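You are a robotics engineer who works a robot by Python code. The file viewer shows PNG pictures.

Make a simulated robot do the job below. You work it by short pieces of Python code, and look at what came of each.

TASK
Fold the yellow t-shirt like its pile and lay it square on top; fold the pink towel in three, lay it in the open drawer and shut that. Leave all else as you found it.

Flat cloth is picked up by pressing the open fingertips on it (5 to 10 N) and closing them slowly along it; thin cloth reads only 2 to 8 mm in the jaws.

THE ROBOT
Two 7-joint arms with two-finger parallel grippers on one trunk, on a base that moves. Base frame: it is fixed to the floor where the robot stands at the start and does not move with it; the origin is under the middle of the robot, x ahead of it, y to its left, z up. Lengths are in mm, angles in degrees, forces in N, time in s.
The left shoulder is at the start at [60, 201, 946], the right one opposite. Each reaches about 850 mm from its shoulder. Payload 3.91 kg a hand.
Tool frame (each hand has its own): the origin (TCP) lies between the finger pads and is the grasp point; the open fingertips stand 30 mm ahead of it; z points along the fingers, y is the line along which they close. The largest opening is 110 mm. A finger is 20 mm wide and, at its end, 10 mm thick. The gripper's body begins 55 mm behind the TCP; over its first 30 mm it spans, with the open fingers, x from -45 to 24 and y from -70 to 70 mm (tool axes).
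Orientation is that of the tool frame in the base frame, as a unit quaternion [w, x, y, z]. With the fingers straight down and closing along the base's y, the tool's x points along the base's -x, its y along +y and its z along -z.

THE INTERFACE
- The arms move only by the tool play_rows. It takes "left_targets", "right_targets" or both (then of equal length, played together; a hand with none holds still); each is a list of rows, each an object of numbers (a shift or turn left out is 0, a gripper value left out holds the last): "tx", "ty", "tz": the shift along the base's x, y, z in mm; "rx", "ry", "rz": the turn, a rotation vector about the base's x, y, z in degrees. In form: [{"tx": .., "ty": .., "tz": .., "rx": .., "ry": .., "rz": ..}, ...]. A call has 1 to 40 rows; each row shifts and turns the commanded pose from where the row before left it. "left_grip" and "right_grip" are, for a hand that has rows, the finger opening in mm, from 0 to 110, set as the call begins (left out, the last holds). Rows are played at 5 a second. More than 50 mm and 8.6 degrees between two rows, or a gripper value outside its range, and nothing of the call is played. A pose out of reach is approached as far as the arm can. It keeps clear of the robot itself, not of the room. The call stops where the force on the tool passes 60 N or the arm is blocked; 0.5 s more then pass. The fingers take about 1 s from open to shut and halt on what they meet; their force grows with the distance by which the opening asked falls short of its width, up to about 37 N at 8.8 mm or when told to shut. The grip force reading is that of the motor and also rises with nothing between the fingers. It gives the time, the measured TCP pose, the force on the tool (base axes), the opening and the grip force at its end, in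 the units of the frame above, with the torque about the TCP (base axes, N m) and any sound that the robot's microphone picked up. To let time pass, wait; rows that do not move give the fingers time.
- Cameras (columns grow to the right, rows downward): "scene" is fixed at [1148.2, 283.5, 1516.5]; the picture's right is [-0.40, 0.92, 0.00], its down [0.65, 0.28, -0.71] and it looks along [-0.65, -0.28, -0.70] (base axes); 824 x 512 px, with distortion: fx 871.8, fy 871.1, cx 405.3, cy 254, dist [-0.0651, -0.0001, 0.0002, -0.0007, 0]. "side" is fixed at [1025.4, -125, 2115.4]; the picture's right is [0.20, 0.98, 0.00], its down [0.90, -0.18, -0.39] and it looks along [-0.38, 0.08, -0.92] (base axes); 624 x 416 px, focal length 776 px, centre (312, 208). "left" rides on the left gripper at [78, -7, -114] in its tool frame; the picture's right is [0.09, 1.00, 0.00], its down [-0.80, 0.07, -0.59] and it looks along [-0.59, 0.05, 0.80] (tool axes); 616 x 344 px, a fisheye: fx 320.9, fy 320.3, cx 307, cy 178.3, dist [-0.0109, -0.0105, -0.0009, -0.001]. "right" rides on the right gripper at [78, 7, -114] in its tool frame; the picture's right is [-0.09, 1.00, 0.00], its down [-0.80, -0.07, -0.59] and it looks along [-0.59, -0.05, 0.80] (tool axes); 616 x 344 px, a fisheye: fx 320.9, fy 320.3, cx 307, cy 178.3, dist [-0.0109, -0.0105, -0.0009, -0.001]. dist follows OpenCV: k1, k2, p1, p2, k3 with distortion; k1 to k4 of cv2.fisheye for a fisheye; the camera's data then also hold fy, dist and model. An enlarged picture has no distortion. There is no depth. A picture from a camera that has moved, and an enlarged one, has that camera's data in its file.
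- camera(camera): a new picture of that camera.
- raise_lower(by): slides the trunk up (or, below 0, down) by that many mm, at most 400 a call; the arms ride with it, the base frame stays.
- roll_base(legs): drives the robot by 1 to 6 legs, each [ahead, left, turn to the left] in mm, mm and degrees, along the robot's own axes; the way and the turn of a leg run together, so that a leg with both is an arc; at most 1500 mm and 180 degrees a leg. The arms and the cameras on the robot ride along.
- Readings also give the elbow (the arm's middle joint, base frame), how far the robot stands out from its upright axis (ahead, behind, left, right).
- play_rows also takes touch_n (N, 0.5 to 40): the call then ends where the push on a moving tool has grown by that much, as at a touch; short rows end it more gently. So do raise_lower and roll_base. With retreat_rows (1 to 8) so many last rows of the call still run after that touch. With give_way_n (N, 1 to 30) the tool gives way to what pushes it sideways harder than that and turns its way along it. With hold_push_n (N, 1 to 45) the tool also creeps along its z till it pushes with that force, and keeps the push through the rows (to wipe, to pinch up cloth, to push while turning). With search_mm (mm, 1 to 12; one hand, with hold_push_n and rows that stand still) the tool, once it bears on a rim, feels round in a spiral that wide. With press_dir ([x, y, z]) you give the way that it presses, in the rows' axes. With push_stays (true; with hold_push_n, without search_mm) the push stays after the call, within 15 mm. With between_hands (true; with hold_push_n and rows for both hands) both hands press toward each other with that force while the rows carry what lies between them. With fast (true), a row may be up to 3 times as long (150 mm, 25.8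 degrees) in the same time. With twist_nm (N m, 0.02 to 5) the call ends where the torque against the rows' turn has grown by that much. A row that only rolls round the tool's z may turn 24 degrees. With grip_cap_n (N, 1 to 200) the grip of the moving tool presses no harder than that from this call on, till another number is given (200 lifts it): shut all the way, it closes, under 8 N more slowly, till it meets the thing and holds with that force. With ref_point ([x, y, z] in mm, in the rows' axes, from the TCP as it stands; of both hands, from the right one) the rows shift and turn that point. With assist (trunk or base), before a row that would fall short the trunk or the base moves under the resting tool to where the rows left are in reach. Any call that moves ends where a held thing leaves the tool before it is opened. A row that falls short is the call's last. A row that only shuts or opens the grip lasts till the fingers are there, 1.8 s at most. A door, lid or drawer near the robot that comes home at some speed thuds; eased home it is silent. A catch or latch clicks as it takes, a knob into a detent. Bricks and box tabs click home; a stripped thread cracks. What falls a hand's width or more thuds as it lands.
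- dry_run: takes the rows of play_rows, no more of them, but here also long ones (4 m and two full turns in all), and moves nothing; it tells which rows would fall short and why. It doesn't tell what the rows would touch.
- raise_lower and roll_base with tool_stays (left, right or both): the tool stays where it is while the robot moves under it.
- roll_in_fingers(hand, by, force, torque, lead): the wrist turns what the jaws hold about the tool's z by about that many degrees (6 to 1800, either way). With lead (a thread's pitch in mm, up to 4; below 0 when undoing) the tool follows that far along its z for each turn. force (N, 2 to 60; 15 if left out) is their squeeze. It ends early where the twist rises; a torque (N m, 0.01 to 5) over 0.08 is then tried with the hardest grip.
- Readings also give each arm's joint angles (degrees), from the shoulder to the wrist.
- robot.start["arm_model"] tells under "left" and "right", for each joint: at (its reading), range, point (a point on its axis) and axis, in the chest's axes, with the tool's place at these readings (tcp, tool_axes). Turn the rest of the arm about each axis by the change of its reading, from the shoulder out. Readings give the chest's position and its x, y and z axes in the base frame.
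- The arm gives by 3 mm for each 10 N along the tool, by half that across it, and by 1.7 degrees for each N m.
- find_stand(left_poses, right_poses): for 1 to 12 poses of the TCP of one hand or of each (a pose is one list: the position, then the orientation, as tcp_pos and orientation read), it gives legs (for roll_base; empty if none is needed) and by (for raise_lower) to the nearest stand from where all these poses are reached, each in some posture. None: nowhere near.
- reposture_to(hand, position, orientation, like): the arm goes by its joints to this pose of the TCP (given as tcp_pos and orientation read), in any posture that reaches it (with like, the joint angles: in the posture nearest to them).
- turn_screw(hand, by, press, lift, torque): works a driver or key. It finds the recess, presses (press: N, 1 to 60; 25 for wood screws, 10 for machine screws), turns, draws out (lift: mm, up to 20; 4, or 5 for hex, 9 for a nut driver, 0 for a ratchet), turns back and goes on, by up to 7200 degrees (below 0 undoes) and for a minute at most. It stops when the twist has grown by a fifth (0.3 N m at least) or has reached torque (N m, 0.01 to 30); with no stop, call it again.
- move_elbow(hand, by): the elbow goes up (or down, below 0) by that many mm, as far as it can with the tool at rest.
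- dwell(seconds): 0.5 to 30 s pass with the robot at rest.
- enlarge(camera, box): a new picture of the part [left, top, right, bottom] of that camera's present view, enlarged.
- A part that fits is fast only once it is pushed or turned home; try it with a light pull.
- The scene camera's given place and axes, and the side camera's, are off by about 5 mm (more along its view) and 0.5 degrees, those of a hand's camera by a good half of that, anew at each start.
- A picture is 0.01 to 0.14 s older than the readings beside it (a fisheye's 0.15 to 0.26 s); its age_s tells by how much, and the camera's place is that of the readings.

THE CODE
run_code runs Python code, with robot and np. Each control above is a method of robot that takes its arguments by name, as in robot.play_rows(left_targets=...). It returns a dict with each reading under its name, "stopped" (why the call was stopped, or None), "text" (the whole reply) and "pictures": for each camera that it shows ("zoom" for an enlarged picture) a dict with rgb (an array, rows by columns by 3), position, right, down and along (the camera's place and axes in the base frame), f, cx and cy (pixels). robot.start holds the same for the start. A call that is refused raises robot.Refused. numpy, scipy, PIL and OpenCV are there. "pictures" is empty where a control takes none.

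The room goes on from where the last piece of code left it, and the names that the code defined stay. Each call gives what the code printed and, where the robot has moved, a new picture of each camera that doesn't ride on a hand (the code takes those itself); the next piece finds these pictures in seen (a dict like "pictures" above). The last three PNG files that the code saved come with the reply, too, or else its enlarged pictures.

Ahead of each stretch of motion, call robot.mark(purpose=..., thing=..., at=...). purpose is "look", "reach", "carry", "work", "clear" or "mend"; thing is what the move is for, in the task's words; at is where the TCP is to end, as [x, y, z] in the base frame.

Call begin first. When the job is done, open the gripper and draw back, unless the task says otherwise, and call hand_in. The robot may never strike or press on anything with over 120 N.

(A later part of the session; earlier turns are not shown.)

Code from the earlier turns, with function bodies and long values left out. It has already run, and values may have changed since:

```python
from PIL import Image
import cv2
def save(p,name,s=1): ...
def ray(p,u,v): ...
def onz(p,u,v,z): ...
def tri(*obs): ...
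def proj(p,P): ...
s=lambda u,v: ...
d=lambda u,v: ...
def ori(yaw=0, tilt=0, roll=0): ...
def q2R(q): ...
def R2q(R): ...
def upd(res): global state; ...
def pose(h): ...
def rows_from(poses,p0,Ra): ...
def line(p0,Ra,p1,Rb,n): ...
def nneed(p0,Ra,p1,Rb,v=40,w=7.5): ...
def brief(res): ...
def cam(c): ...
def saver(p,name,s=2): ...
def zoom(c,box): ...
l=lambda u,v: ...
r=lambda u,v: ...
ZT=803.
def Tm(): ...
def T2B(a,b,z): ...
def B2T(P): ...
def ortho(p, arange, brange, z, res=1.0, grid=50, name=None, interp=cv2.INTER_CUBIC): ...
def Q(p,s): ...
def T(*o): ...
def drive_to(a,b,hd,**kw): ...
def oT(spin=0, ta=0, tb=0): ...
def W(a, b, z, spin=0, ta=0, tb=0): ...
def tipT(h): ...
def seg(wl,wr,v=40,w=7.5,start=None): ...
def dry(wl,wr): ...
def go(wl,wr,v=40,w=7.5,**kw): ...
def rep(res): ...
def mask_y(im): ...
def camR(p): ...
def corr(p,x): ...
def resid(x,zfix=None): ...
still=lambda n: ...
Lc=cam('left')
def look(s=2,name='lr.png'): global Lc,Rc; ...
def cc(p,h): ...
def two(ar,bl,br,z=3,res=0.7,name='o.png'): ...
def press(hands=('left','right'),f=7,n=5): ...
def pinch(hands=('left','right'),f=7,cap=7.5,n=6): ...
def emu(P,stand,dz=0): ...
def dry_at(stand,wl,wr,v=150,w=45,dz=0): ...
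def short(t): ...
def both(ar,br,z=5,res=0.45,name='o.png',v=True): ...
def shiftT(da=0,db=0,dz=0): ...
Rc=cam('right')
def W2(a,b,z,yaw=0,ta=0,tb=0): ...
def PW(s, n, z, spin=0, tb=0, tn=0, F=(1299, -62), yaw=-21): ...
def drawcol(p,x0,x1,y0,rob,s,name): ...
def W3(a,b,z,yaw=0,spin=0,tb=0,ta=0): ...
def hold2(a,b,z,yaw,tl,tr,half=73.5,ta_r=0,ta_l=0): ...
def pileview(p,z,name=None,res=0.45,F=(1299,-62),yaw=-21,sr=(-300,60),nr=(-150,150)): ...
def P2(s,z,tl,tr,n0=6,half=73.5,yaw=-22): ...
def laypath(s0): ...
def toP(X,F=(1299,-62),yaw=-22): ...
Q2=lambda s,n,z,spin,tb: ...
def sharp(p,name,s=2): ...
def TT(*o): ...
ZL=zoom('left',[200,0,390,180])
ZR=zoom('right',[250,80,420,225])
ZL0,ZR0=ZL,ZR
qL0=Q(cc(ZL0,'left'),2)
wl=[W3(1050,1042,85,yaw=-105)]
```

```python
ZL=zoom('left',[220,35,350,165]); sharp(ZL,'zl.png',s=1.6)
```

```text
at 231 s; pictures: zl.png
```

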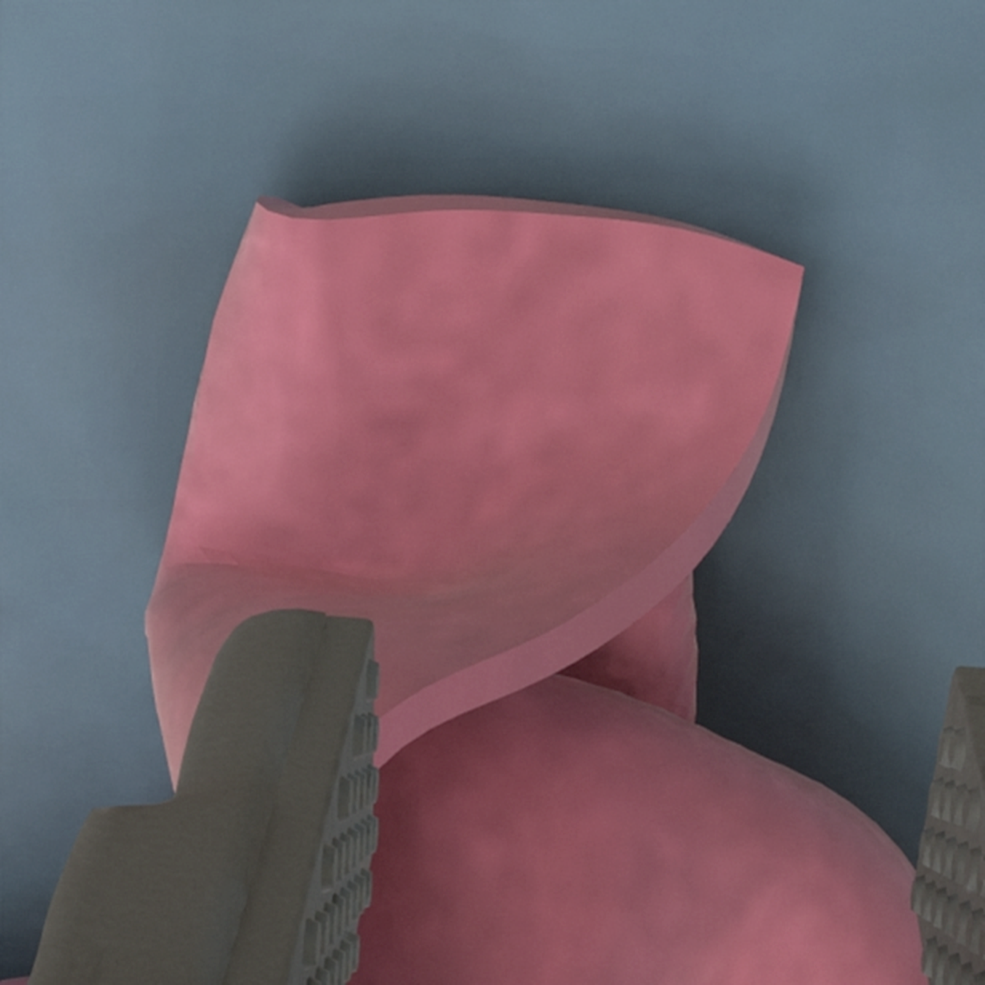

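```python
qL1=Q(cc(ZL,'left'),1.6)
print('B',TT(qL0(1098,397),qL1(803,268)))
print('fold',TT(qL0(927,142),qL1(258,202)))
print('wall foot',TT(qL0(700,262),qL1(170,565)))
for nm,uv in dict(B=(803,268),fold=(258,202),mid=(520,212),e2=(690,530),foot=(400,590)).items():
    print(nm,[np.round(B2T(onz(*qL1(*uv),ZT+z))[:2],1) for z in (0,10,20)])
print(B2T(cc(ZL,'left')['position'])-[0,0,ZT],B2T(cc(ZL0,'left')['position'])-[0,0,ZT])
```

```text
B (array([1066.3, 1049.4,    1.5]), [0.5, 0.5])
fold (array([1012.7, 1063.6,   -5.1]), [0.3, 0.3])
wall foot (array([ 990. , 1023.7,  -12.1]), [0.8, 0.8])
B [array([1066.6, 1048.5]), array([1066.5, 1051.6]), array([1066.4, 1054.6])]
fold [array([1014. , 1064.5]), array([1016.2, 1066.8]), array([1018.4, 1069.2])]
mid [array([1039.5, 1059. ]), array([1040.6, 1061.5]), array([1041.7, 1064.1])]
e2 [array([1050.6, 1023. ]), array([1051.2, 1027.1]), array([1051.8, 1031.3])]
foot [array([1017.7, 1021.8]), array([1019.7, 1026. ]), array([1021.8, 1030.2])]
[1063.8 1116.8  225.7] [ 956.9 1074.3  370.7]
at 231 s; pictures: none, as the robot has not moved
```

```python
robot.mark(purpose='reach',thing='pink towel',at=list(map(float,W(1057,1045,0,spin=-92,ta=-5)[0])))
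go([W(1057,1046,45,spin=-94,ta=-4),W(1057,1045,8,spin=-92,ta=-5)],None,v=25,left_grip=32)
press(('left',),f=7,n=5)
ZL=zoom('left',[240,60,380,200]); sharp(ZL,'zl.png',s=1.3)
```

```text
stopped: None t 232.6
  left tip [1056.8 1045.5    7.5] F [0.2 0.3 0.3] open 32.3 g 0.1 J [ 12  67  10  62 -35  59 -78]
  right tip [929.5 770.7 230.1] F [ 0.1 -0.1  0.1] open 90.1 g 0.0 J [-13  39  21  90 -33  68  -8]
stopped: None t 234.0
  left tip [1056.4 1045.     0.6] F [0.2 0.2 6.3] open 32.3 g 0.4 J [ 12  68  10  61 -36  59 -78]
  right tip [929.3 770.5 230.1] F [-0.  -0.1  0.1] open 90.1 g 0.1 J [-13  39  21  90 -33  68  -8]
at 234 s; pictures: scene, side, zl.png
```

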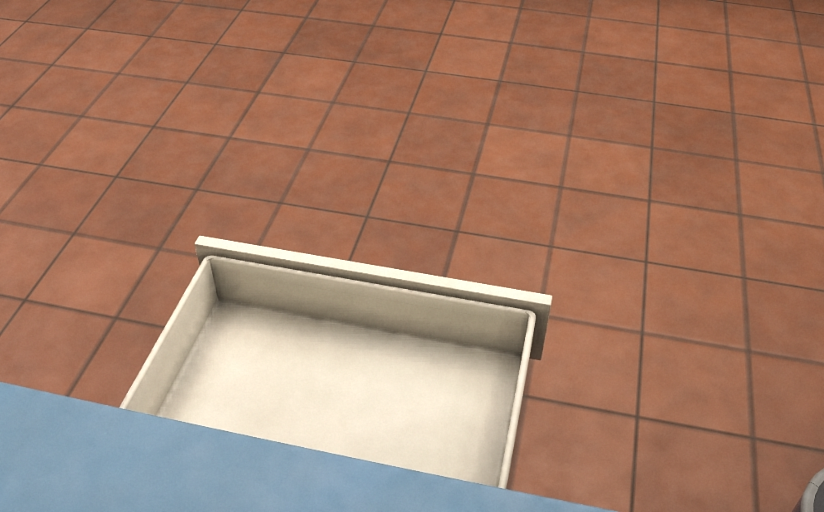

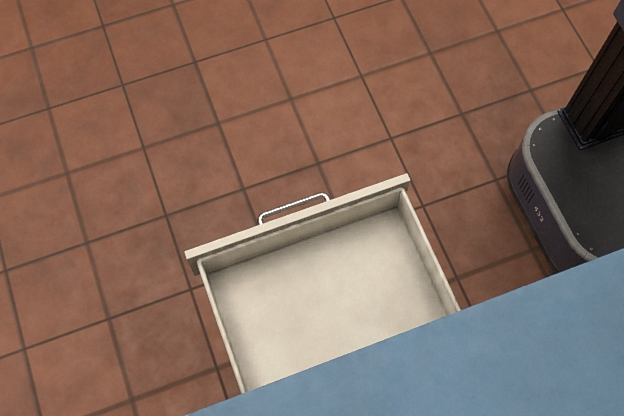

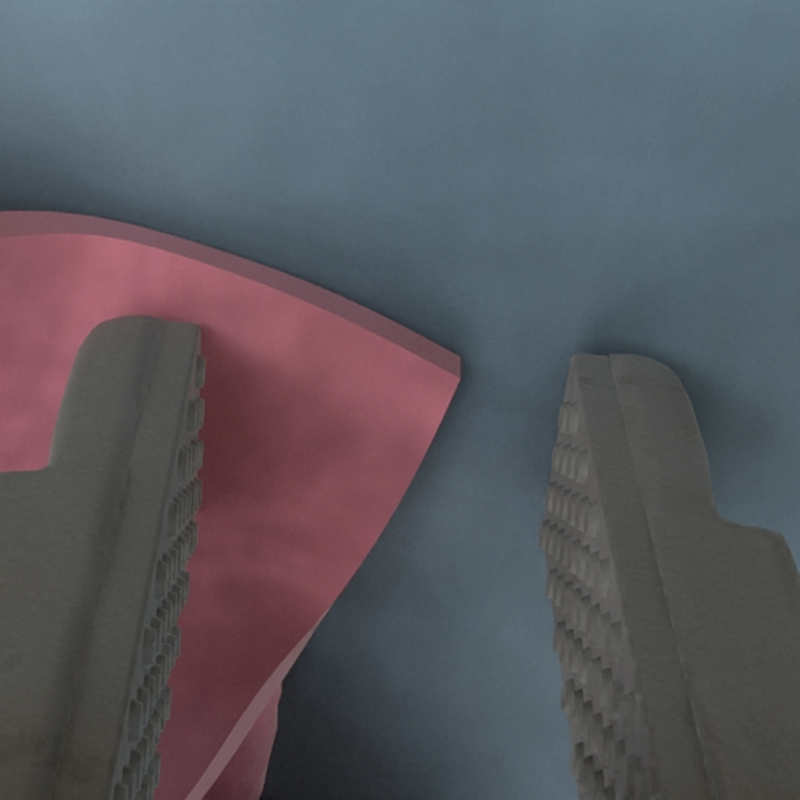

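```python
pinch(('left',))
ZL=zoom('left',[240,60,380,200]); sharp(ZL,'zl.png',s=1.3)
```

```text
stopped: None t 237.4
  left tip [1056.6 1044.9    1.6] F [-0.4  0.3  7.4] open 4.3 g 7.9 J [ 12  68  10  61 -35  59 -78]
  right tip [929.4 770.5 230.2] F [ 0.1 -0.   0.1] open 90.1 g 0.2 J [-13  39  21  90 -33  68  -8]
at 237 s; pictures: scene, side, zl.png
```

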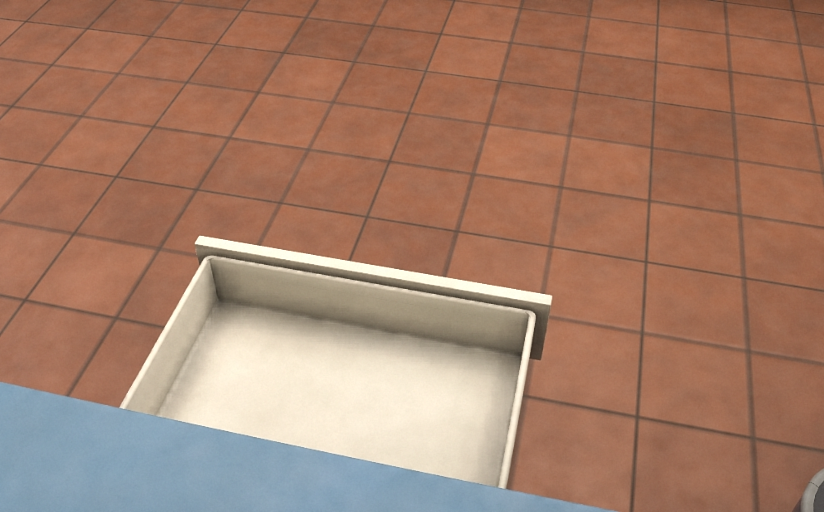

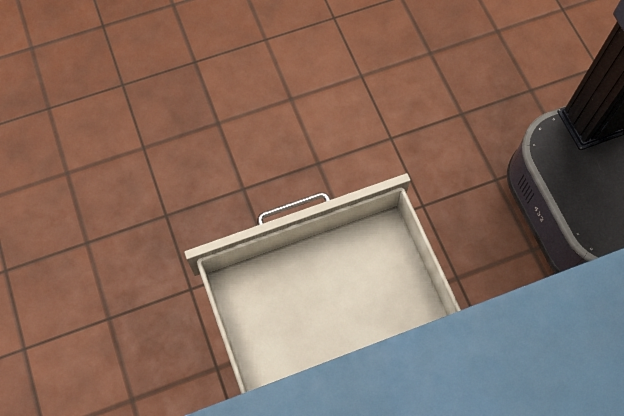

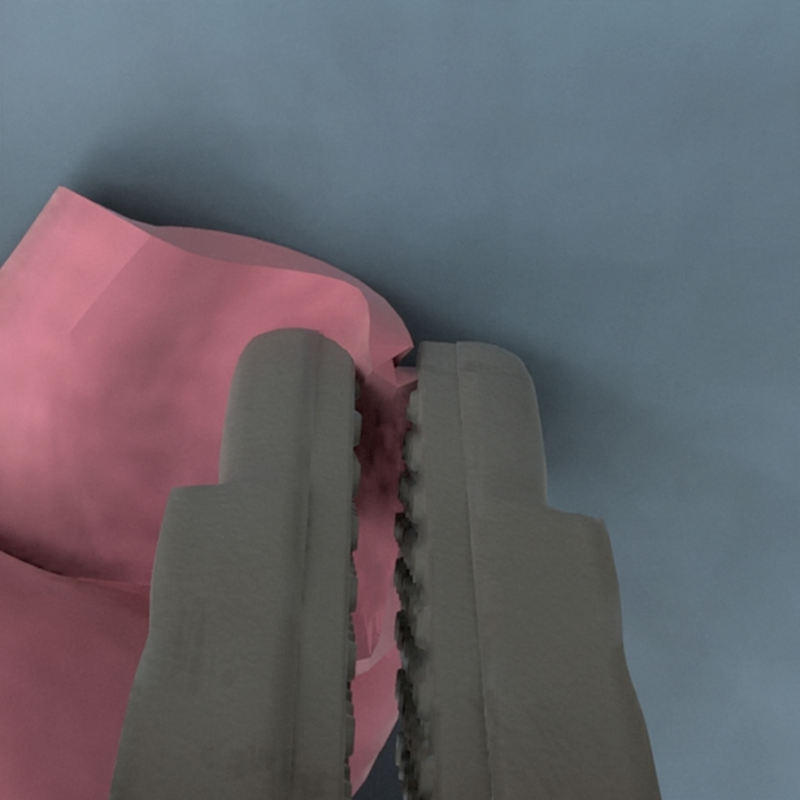

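```python
for top in [W(930,880,400,spin=-90,tb=-30,ta=20),W(930,880,400,spin=-90,tb=-45),W(930,880,400,spin=-90,ta=35),W(930,880,400,spin=-90)]:
    wl=[W(1050,1040,60,spin=-92,ta=-3),W(1000,990,220,spin=-90,tb=-10,ta=5),top]
    wr=[W3(930,750,230,yaw=60),W(930,700,180,spin=78,tb=25),W(930,670,120,spin=90,tb=55)]
    k=seg(wl,wr,v=30)
    print(len(k['left_targets']),robot.dry_run(**k)['text'][:500])
```

```text
16 every row is in reach
15 every row is in reach
16 every row is in reach
16 every row is in reach
at 237 s; pictures: scene, side
```

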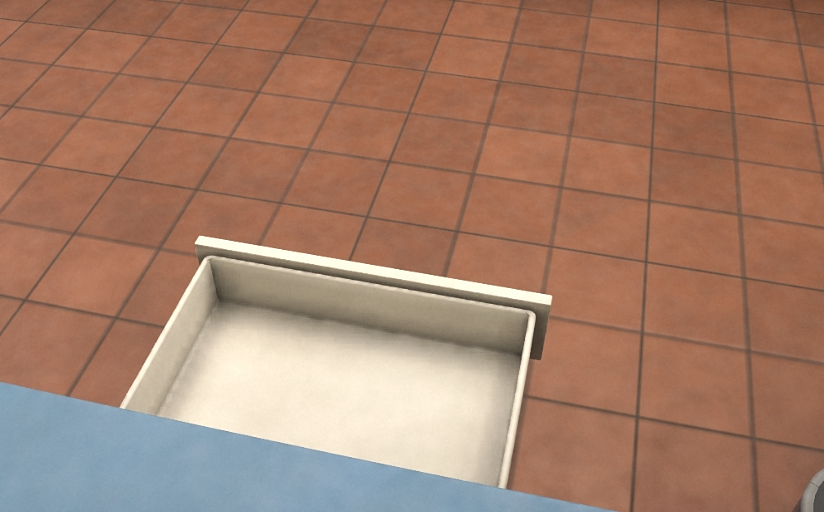

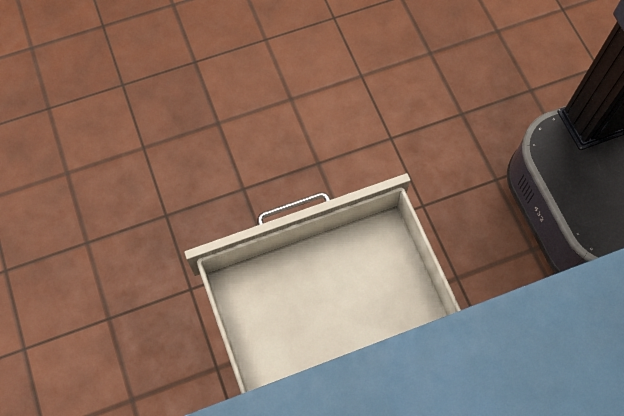

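```python
top=W(930,880,400,spin=-90,tb=8)
wl=[W(1050,1040,60,spin=-92,ta=-3),W(1000,990,220,spin=-90,tb=3),top]
wr=[W3(930,750,230,yaw=60),W(930,690,190,spin=78,tb=25),W(930,650,130,spin=90,tb=52)]
print(robot.dry_run(**seg(wl,wr,v=30))['text'][:300])
robot.mark(purpose='work',thing='pink towel',at=list(map(float,top[0])))
upd(robot.play_rows(left_targets=still(1),left_grip=0,grip_cap_n=20))
go(wl,wr,v=28,right_grip=70)
look(name='t2.png')
```

```text
every row is in reach
stopped: None t 242.9
  left tip [929.8 879.4 397.6] F [ 0.5  0.2 -0.3] open 3.6 g 17.3 J [-22  31  17  70 -31  98 -52]
  right tip [929.5 648.9 129.7] F [ 0.9 -0.6  0.2] open 70.3 g 0.0 J [ 53  55  50  98 -10  50 -98]
at 245 s; pictures: scene, side, t2.png
```

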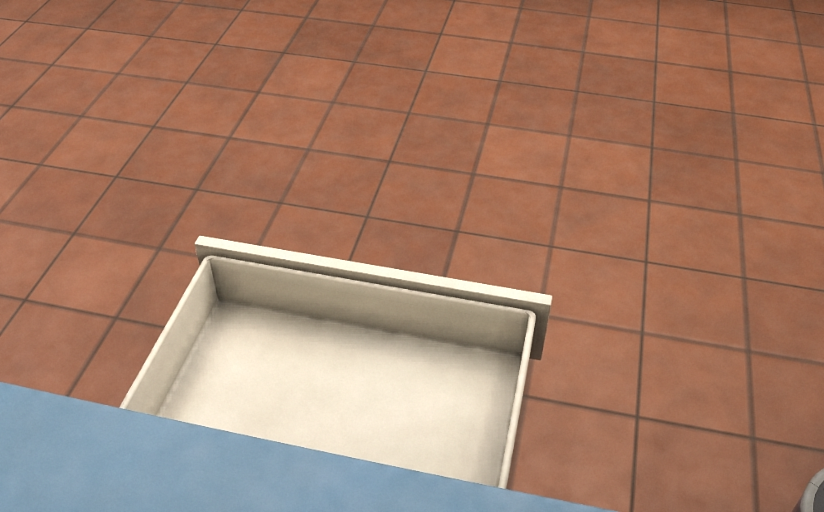

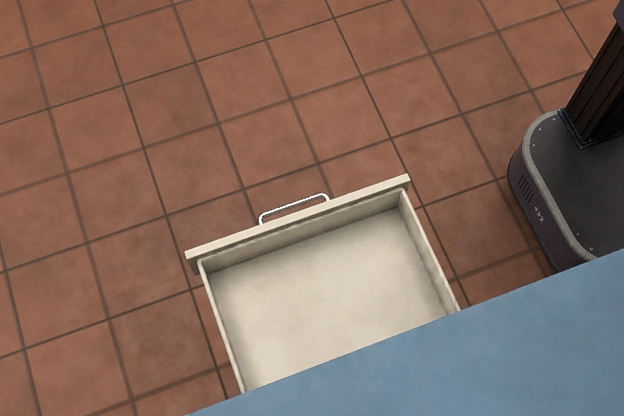

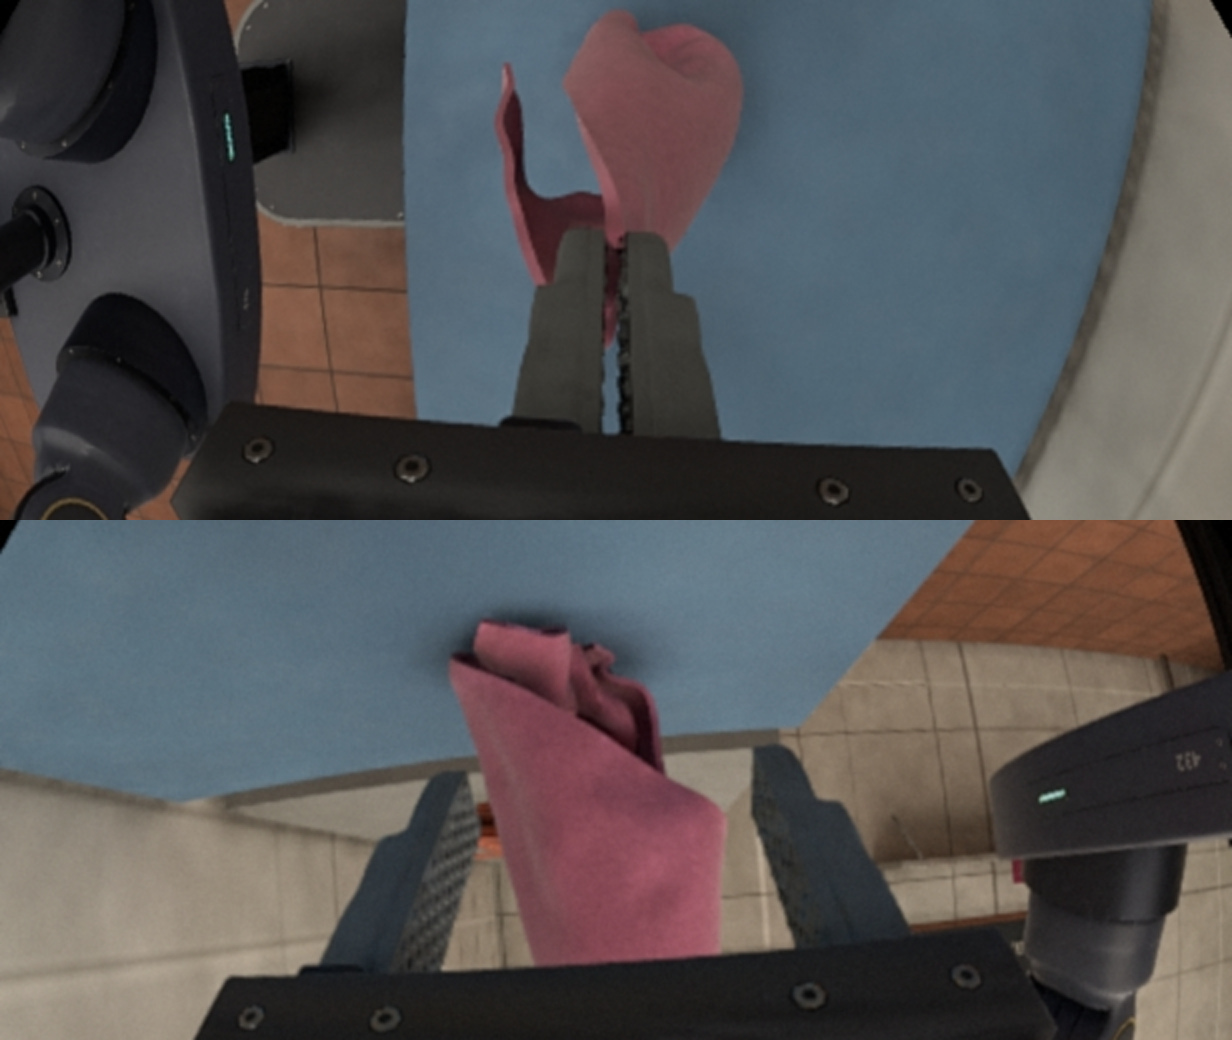

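```python
ZL=zoom('left',[225,0,385,160]); sharp(ZL,'zl.png',s=1.6)
ZR=zoom('right',[210,40,390,220]); sharp(ZR,'zr.png',s=1.6)
```

```text
at 246 s; pictures: zl.png, zr.png
```

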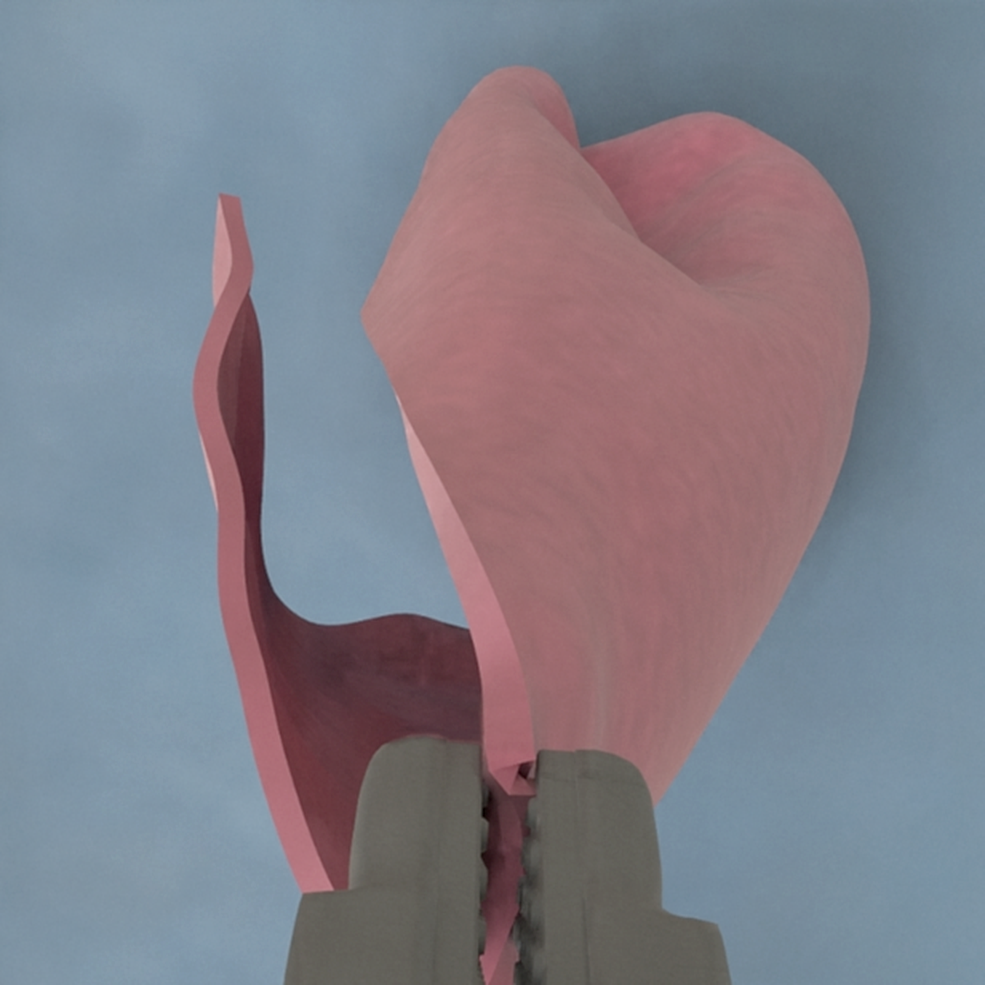

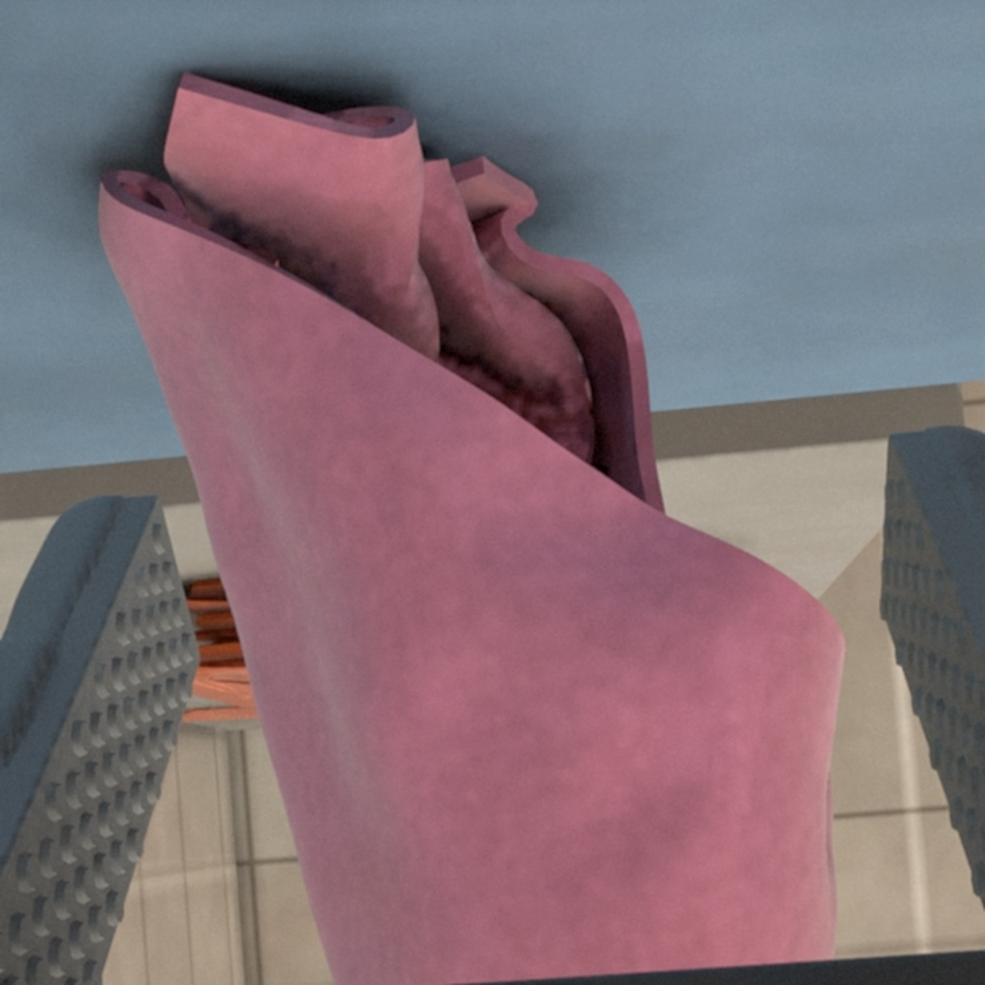

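```python
S=cam('scene');D=cam('side')
a,_=ortho(S,(-600,700),(-300,1200),0,2.0,200);b,_=ortho(D,(-600,700),(-300,1200),0,2.0,200)
Image.fromarray(np.hstack([a,b])).save('floor.png')
qL=Q(cc(ZL,'left'),1.6); qR=Q(cc(ZR,'right'),1.6)
print('turn',TT(qL(280,600),qR(835,625)))
for z in (100,130,160,190):
    P=onz(*qL(230,195),ZT+z); print(z,np.round(B2T(P)[:2]),np.round((proj(cc(ZR,'right'),P[None])[0]+.5)*1.6), np.linalg.norm(B2T(P)-[0,0,ZT]-tipT('left')).round())
Image.fromarray(np.vstack([cv2.resize(x['rgb'],None,fx=1.6,fy=1.6) for x in (Lc,Rc)])).save('full.png')
```

```text
turn (array([878.1, 833.4, 119.9]), [3.4, 3.4])
100 [866. 922.] [820. 585.] 307.0
130 [870. 923.] [815. 698.] 278.0
160 [874. 924.] [810. 810.] 248.0
190 [877. 925.] [805. 921.] 219.0
at 246 s; pictures: floor.png, full.png
```

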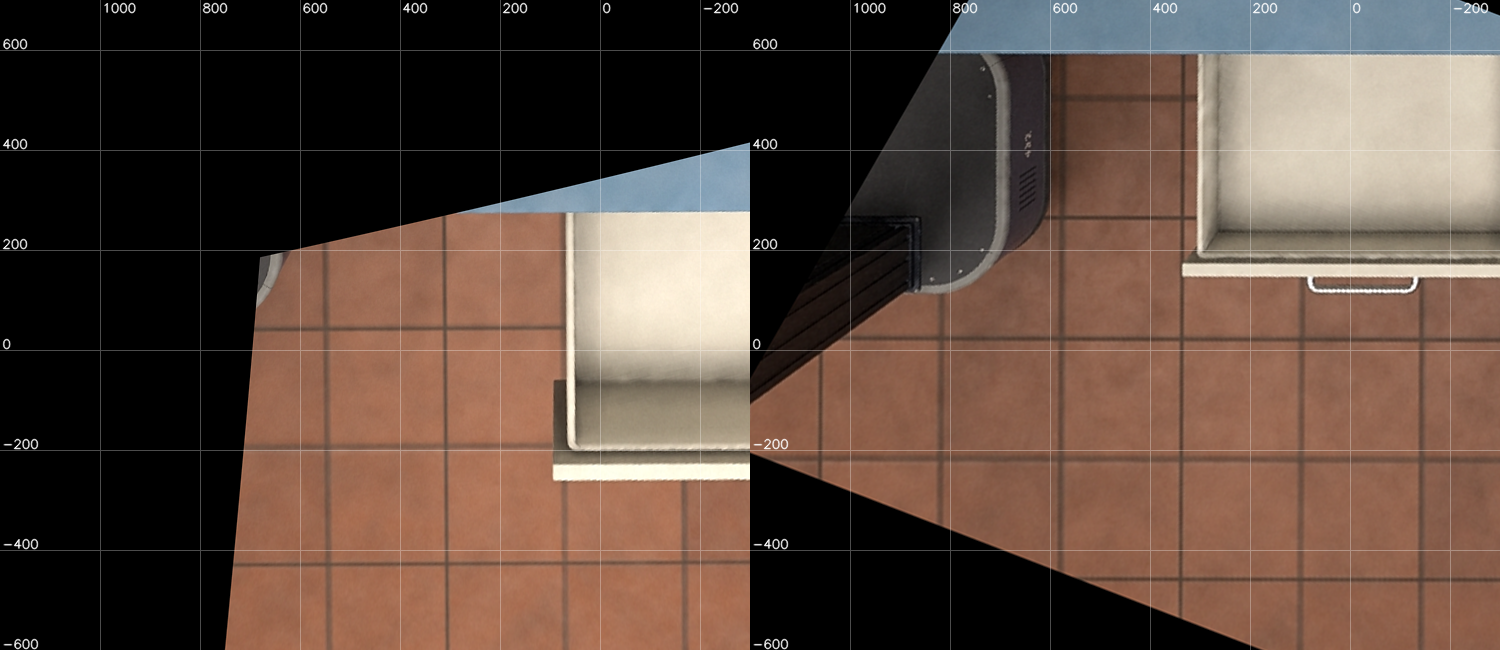

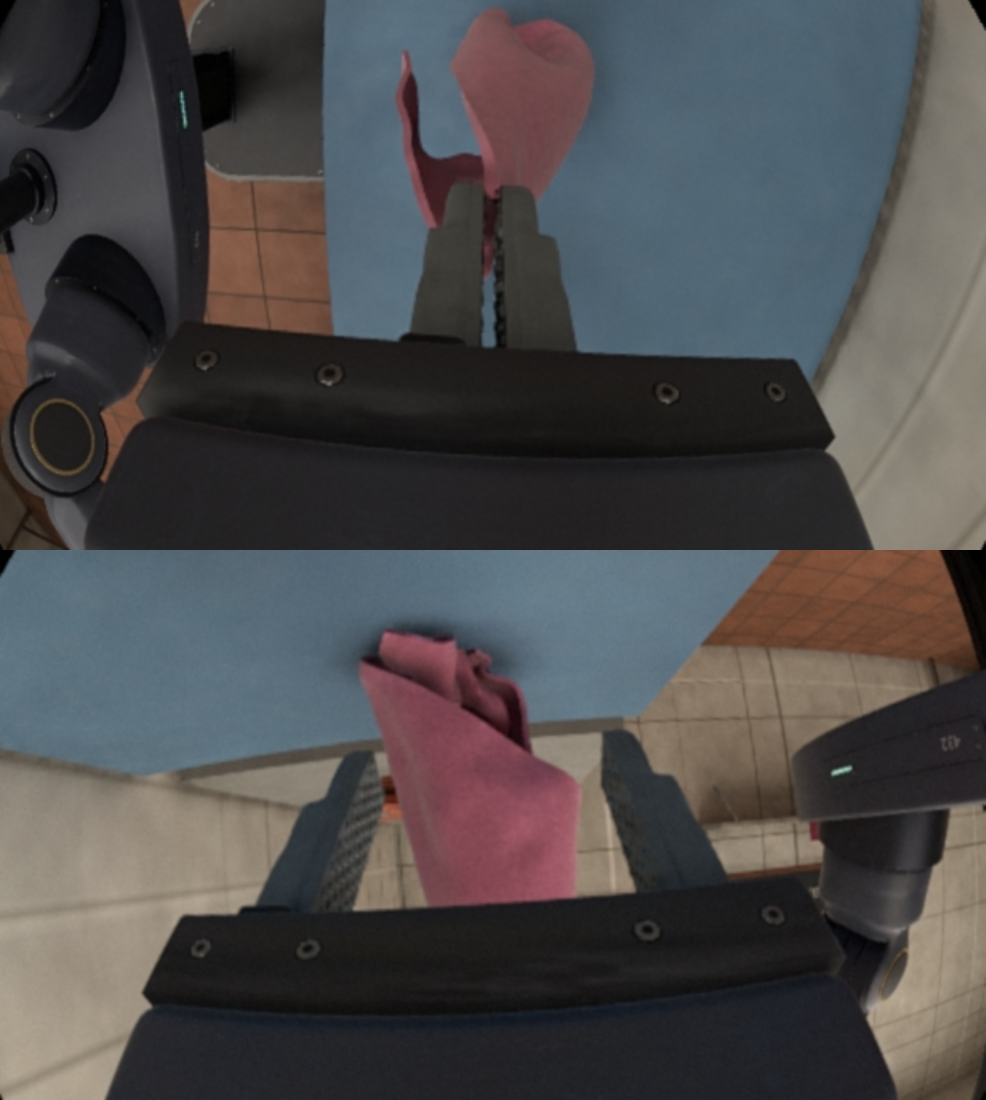

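```python
robot.mark(purpose='work',thing='pink towel',at=list(map(float,W(615,570,400,spin=-90,tb=8)[0])))
res=drive_to(150,500,0); rep(res)
upd(robot.dwell(seconds=0.8))
Lc=cam('left');Rc=cam('right')
Image.fromarray(np.vstack([cv2.resize(x['rgb'][:260],None,fx=2,fy=2) for x in (Lc,Rc)])).save('full.png')
```

```text
leg [-314.8 -306.5    0.1] now [150.  503.2] 0.4 None
stopped: None t 249.0
  left tip [610.9 577.5 397.7] F [ 0.4  0.5 -0.3] open 3.6 g 17.5 J [-22  31  17  70 -31  98 -52]
  right tip [611.5 347.9 129.6] F [ 1.1 -0.5  0.2] open 70.3 g 0.1 J [ 53  55  50  97 -11  50 -98]
at 252 s; pictures: scene, side, full.png
```

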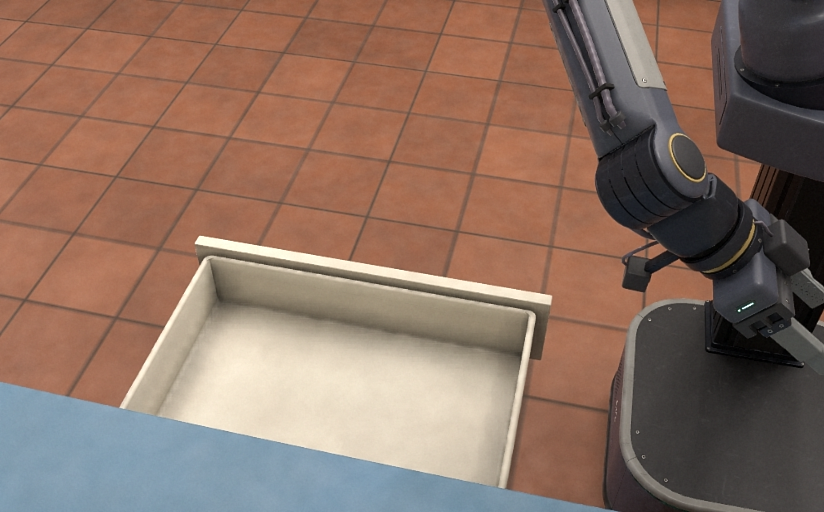

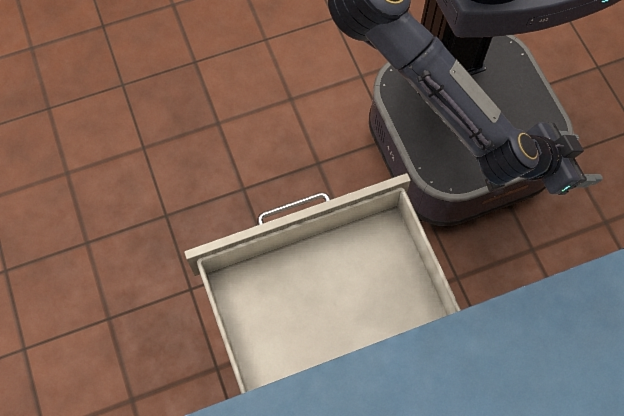

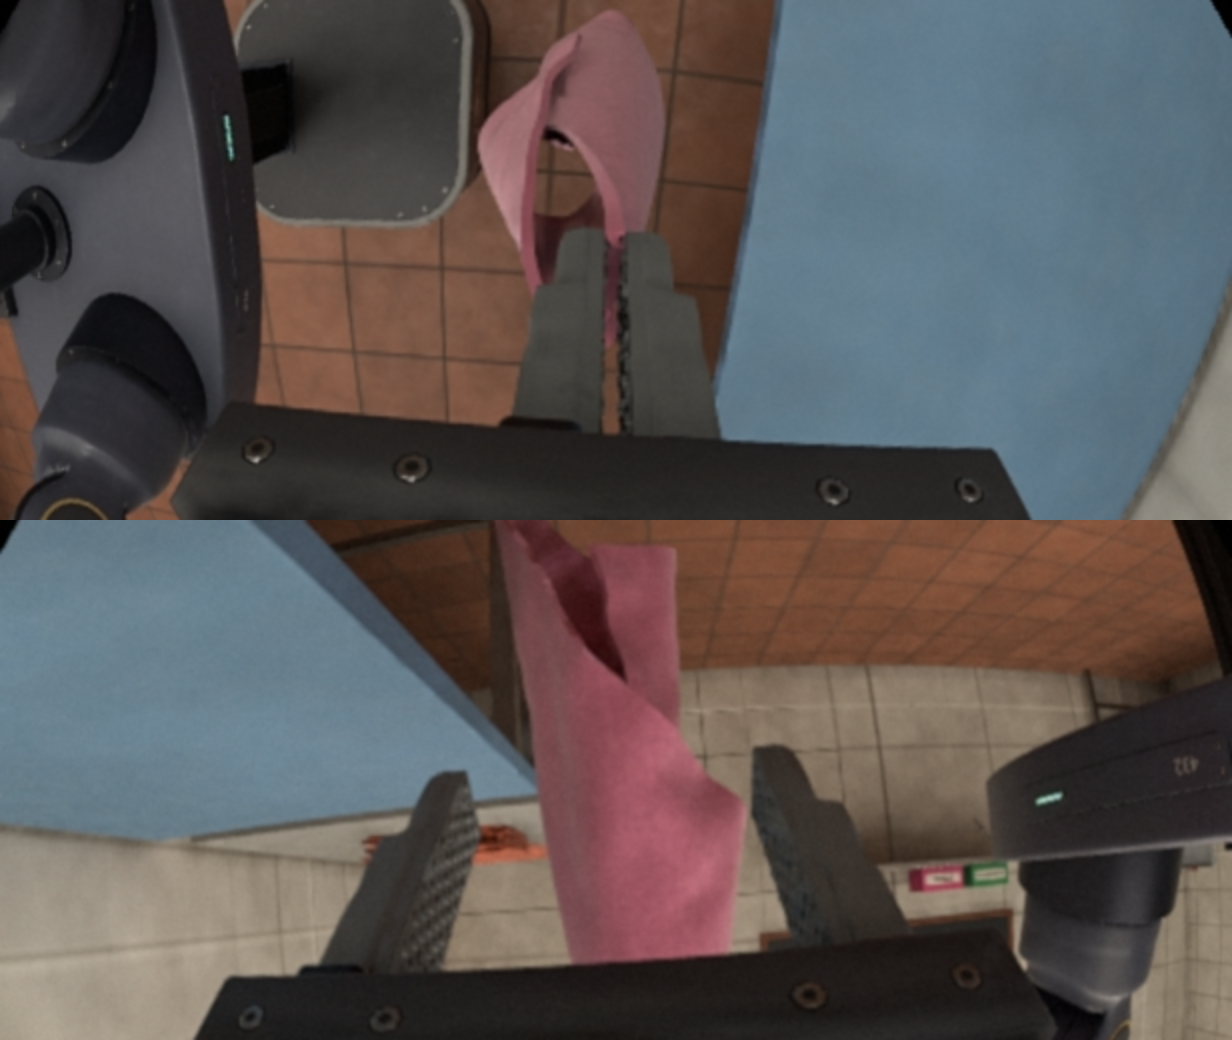

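```python
ZL=zoom('left',[225,0,365,140]); sharp(ZL,'zl.png',s=1.6)
ZR=zoom('right',[210,0,410,220]); sharp(ZR,'zr.png',s=1.6)
```

```text
at 258 s; pictures: zl.png, zr.png
```

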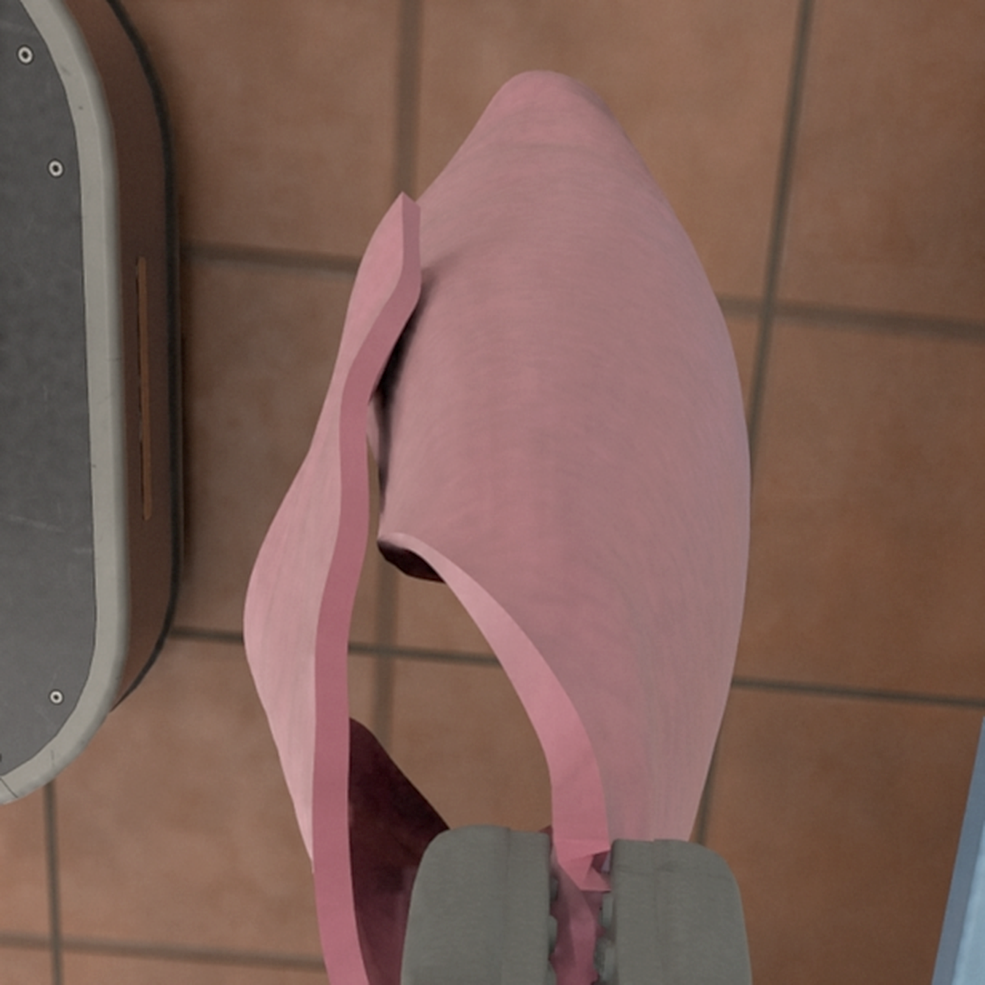

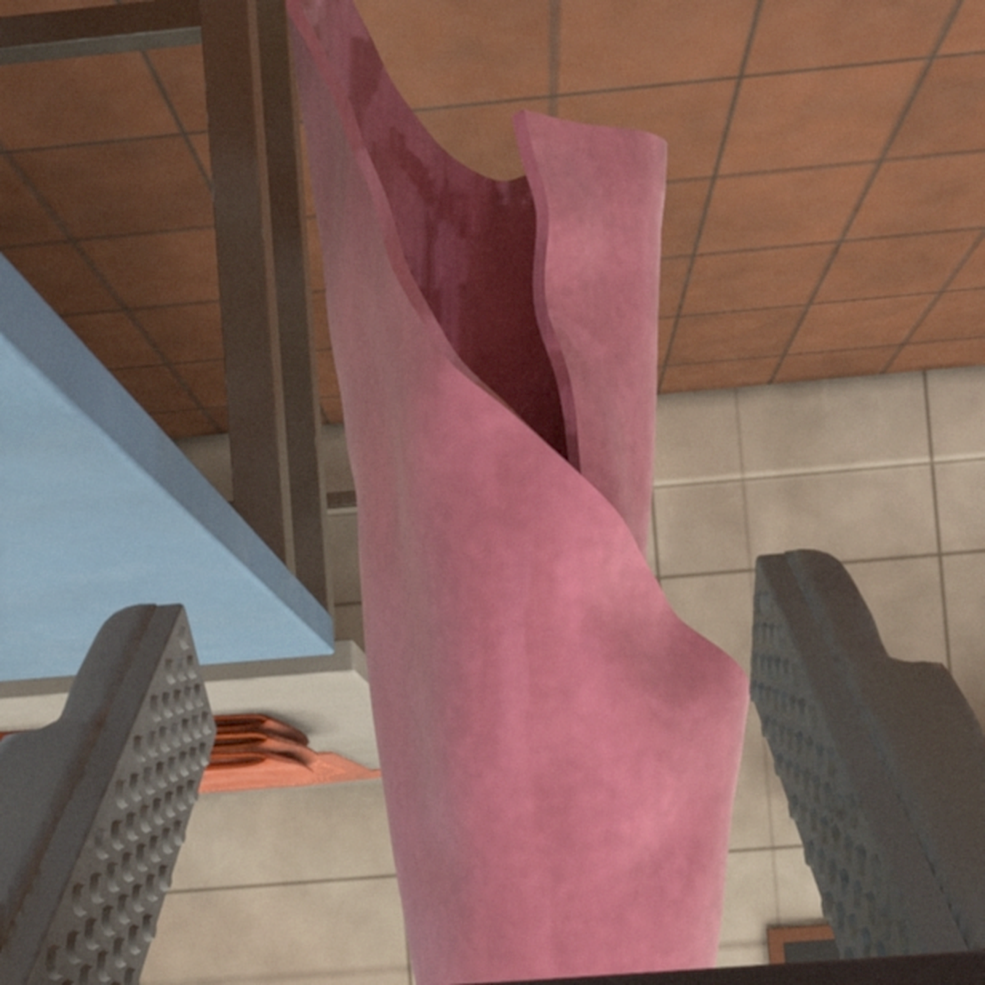

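```python
print([j['range'] for j in robot.start['arm_model']['left']['joints']] if 'joints' in robot.start['arm_model']['left'] else robot.start['arm_model']['left'])
for tot in (150,175,-185):
    wl=[W3(611,577,398,yaw=tot*f,spin=-90,tb=8) for f in (0.33,0.66,1)]
    k=seg(wl,None,v=30,w=8)
    print(tot,len(k['left_targets']),robot.dry_run(**k)['text'][:400])
qL=Q(cc(ZL,'left'),1.6)
for z in (110,130,150):
    print(z,[np.round(B2T(onz(*qL(*uv),ZT+z))[:2]) for uv in [(405,195),(405,290),(360,380)]])
```

```text
{'at': [-9.62, 32.11, -4.16, 92.43, -20.73, 59.39, 17.26], 'range': [[-129.0, 129.0], [-84.0, 118.0], [-147.0, 147.0], [2.0, 152.0], [-164.0, 164.0], [-115.0, 115.0], [-172.0, 172.0]], 'point': [[58.3, 146.3, -150.8], [57.9, 201.5, 0.3], [110.9, 222.5, 84.2], [234.5, 271.5, 280.0], [316.6, 245.9, 229.4], [491.3, 191.6, 121.8], [491.5, 191.6, 51.8]], 'axis': [[-0.002, 0.343, 0.9393], [0.1679, 0.9261, -0.3378], [-0.5222, -0.2071, -0.8273], [0.1069, 0.9465, -0.3044], [-0.8232, 0.2559, 0.5068], [0.2974, 0.9548, 0.0008], [-0.003, 0.0, 1.0]], 'slides': [False, False, False, False, False, False, False], 'tcp': [491.9, 191.6, -83.2], 'tool_axes': [[-1.0, 0.0007, -0.003], [0.0007, 1.0, 0.0], [0.003, 0.0, -1.0]]}
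150 21 every row is in reach
175 24 every row is in reach
-185 24 left hand would fall short: row 20, 21, 22, 23, 24 (row 20: joint 6, 7 at its end (1 is at the shoulder); short by 2.0 mm and 7.0 degrees; another posture of the arm reaches the last pose; with assist the robot looks for a place from which the rows are in reach)
110 [array([576., 628.]), array([577., 610.]), array([568., 592.])]
130 [array([578., 628.]), array([578., 611.]), array([570., 594.])]
150 [array([579., 628.]), array([580., 612.]), array([572., 596.])]
at 261 s; pictures: scene, side
```

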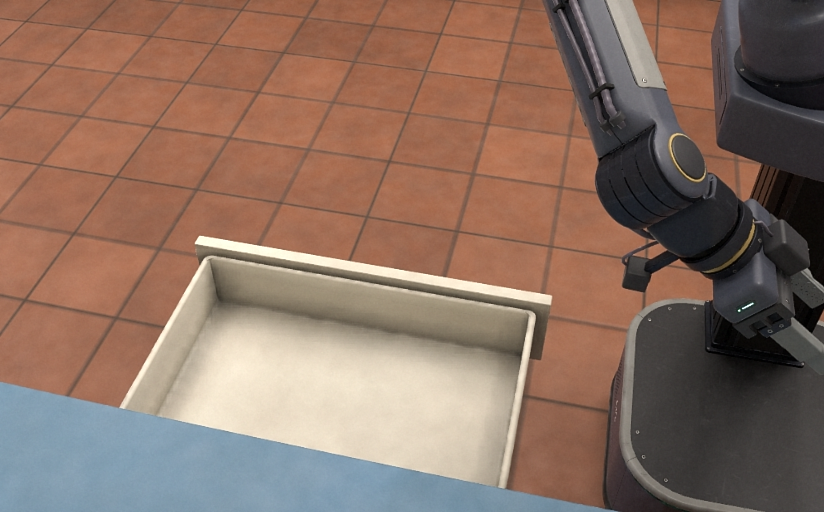

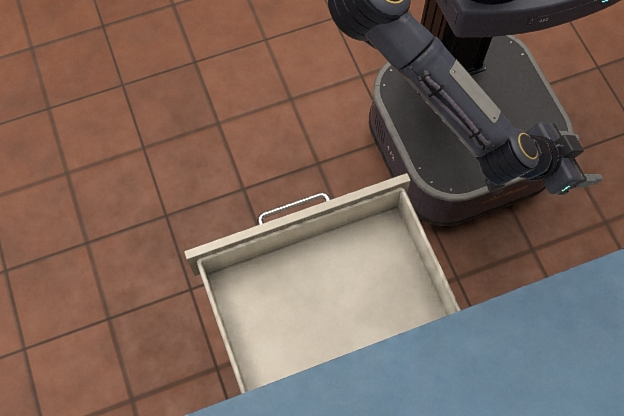

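```python
tot=165
wl=[W3(611,577,398,yaw=tot*f,spin=-90,tb=8) for f in (0.33,0.66,1)]
wr=[W3(605,365,130,yaw=-7,spin=90,tb=58),W3(595,392,130,yaw=-14,spin=90,tb=64),W3(588,420,130,yaw=-21,spin=90,tb=70)]
k=seg(wl,wr,v=30,w=7); print(len(k['left_targets']),robot.dry_run(**k)['text'][:400])
g=W3(636,535,140,yaw=-21,spin=90,tb=70)
robot.mark(purpose='reach',thing='pink towel',at=list(map(float,g[0])))
go(wl,wr,v=30,w=7,right_grip=50)
upd(robot.dwell(seconds=1.5))
look(name='t3.png')
```

```text
25 every row is in reach
stopped: None t 266.0
  left tip [610.6 576.8 399. ] F [ 0.5 -0.5 -0.6] open 3.3 g 18.2 J [-34  26 -14  72  -5  88  98]
  right tip [587.9 419.8 130.6] F [ 0.8 -1.2  0.3] open 50.2 g 0.1 J [  67   69   57  119   -4   16 -103]
at 270 s; pictures: scene, side, t3.png
```

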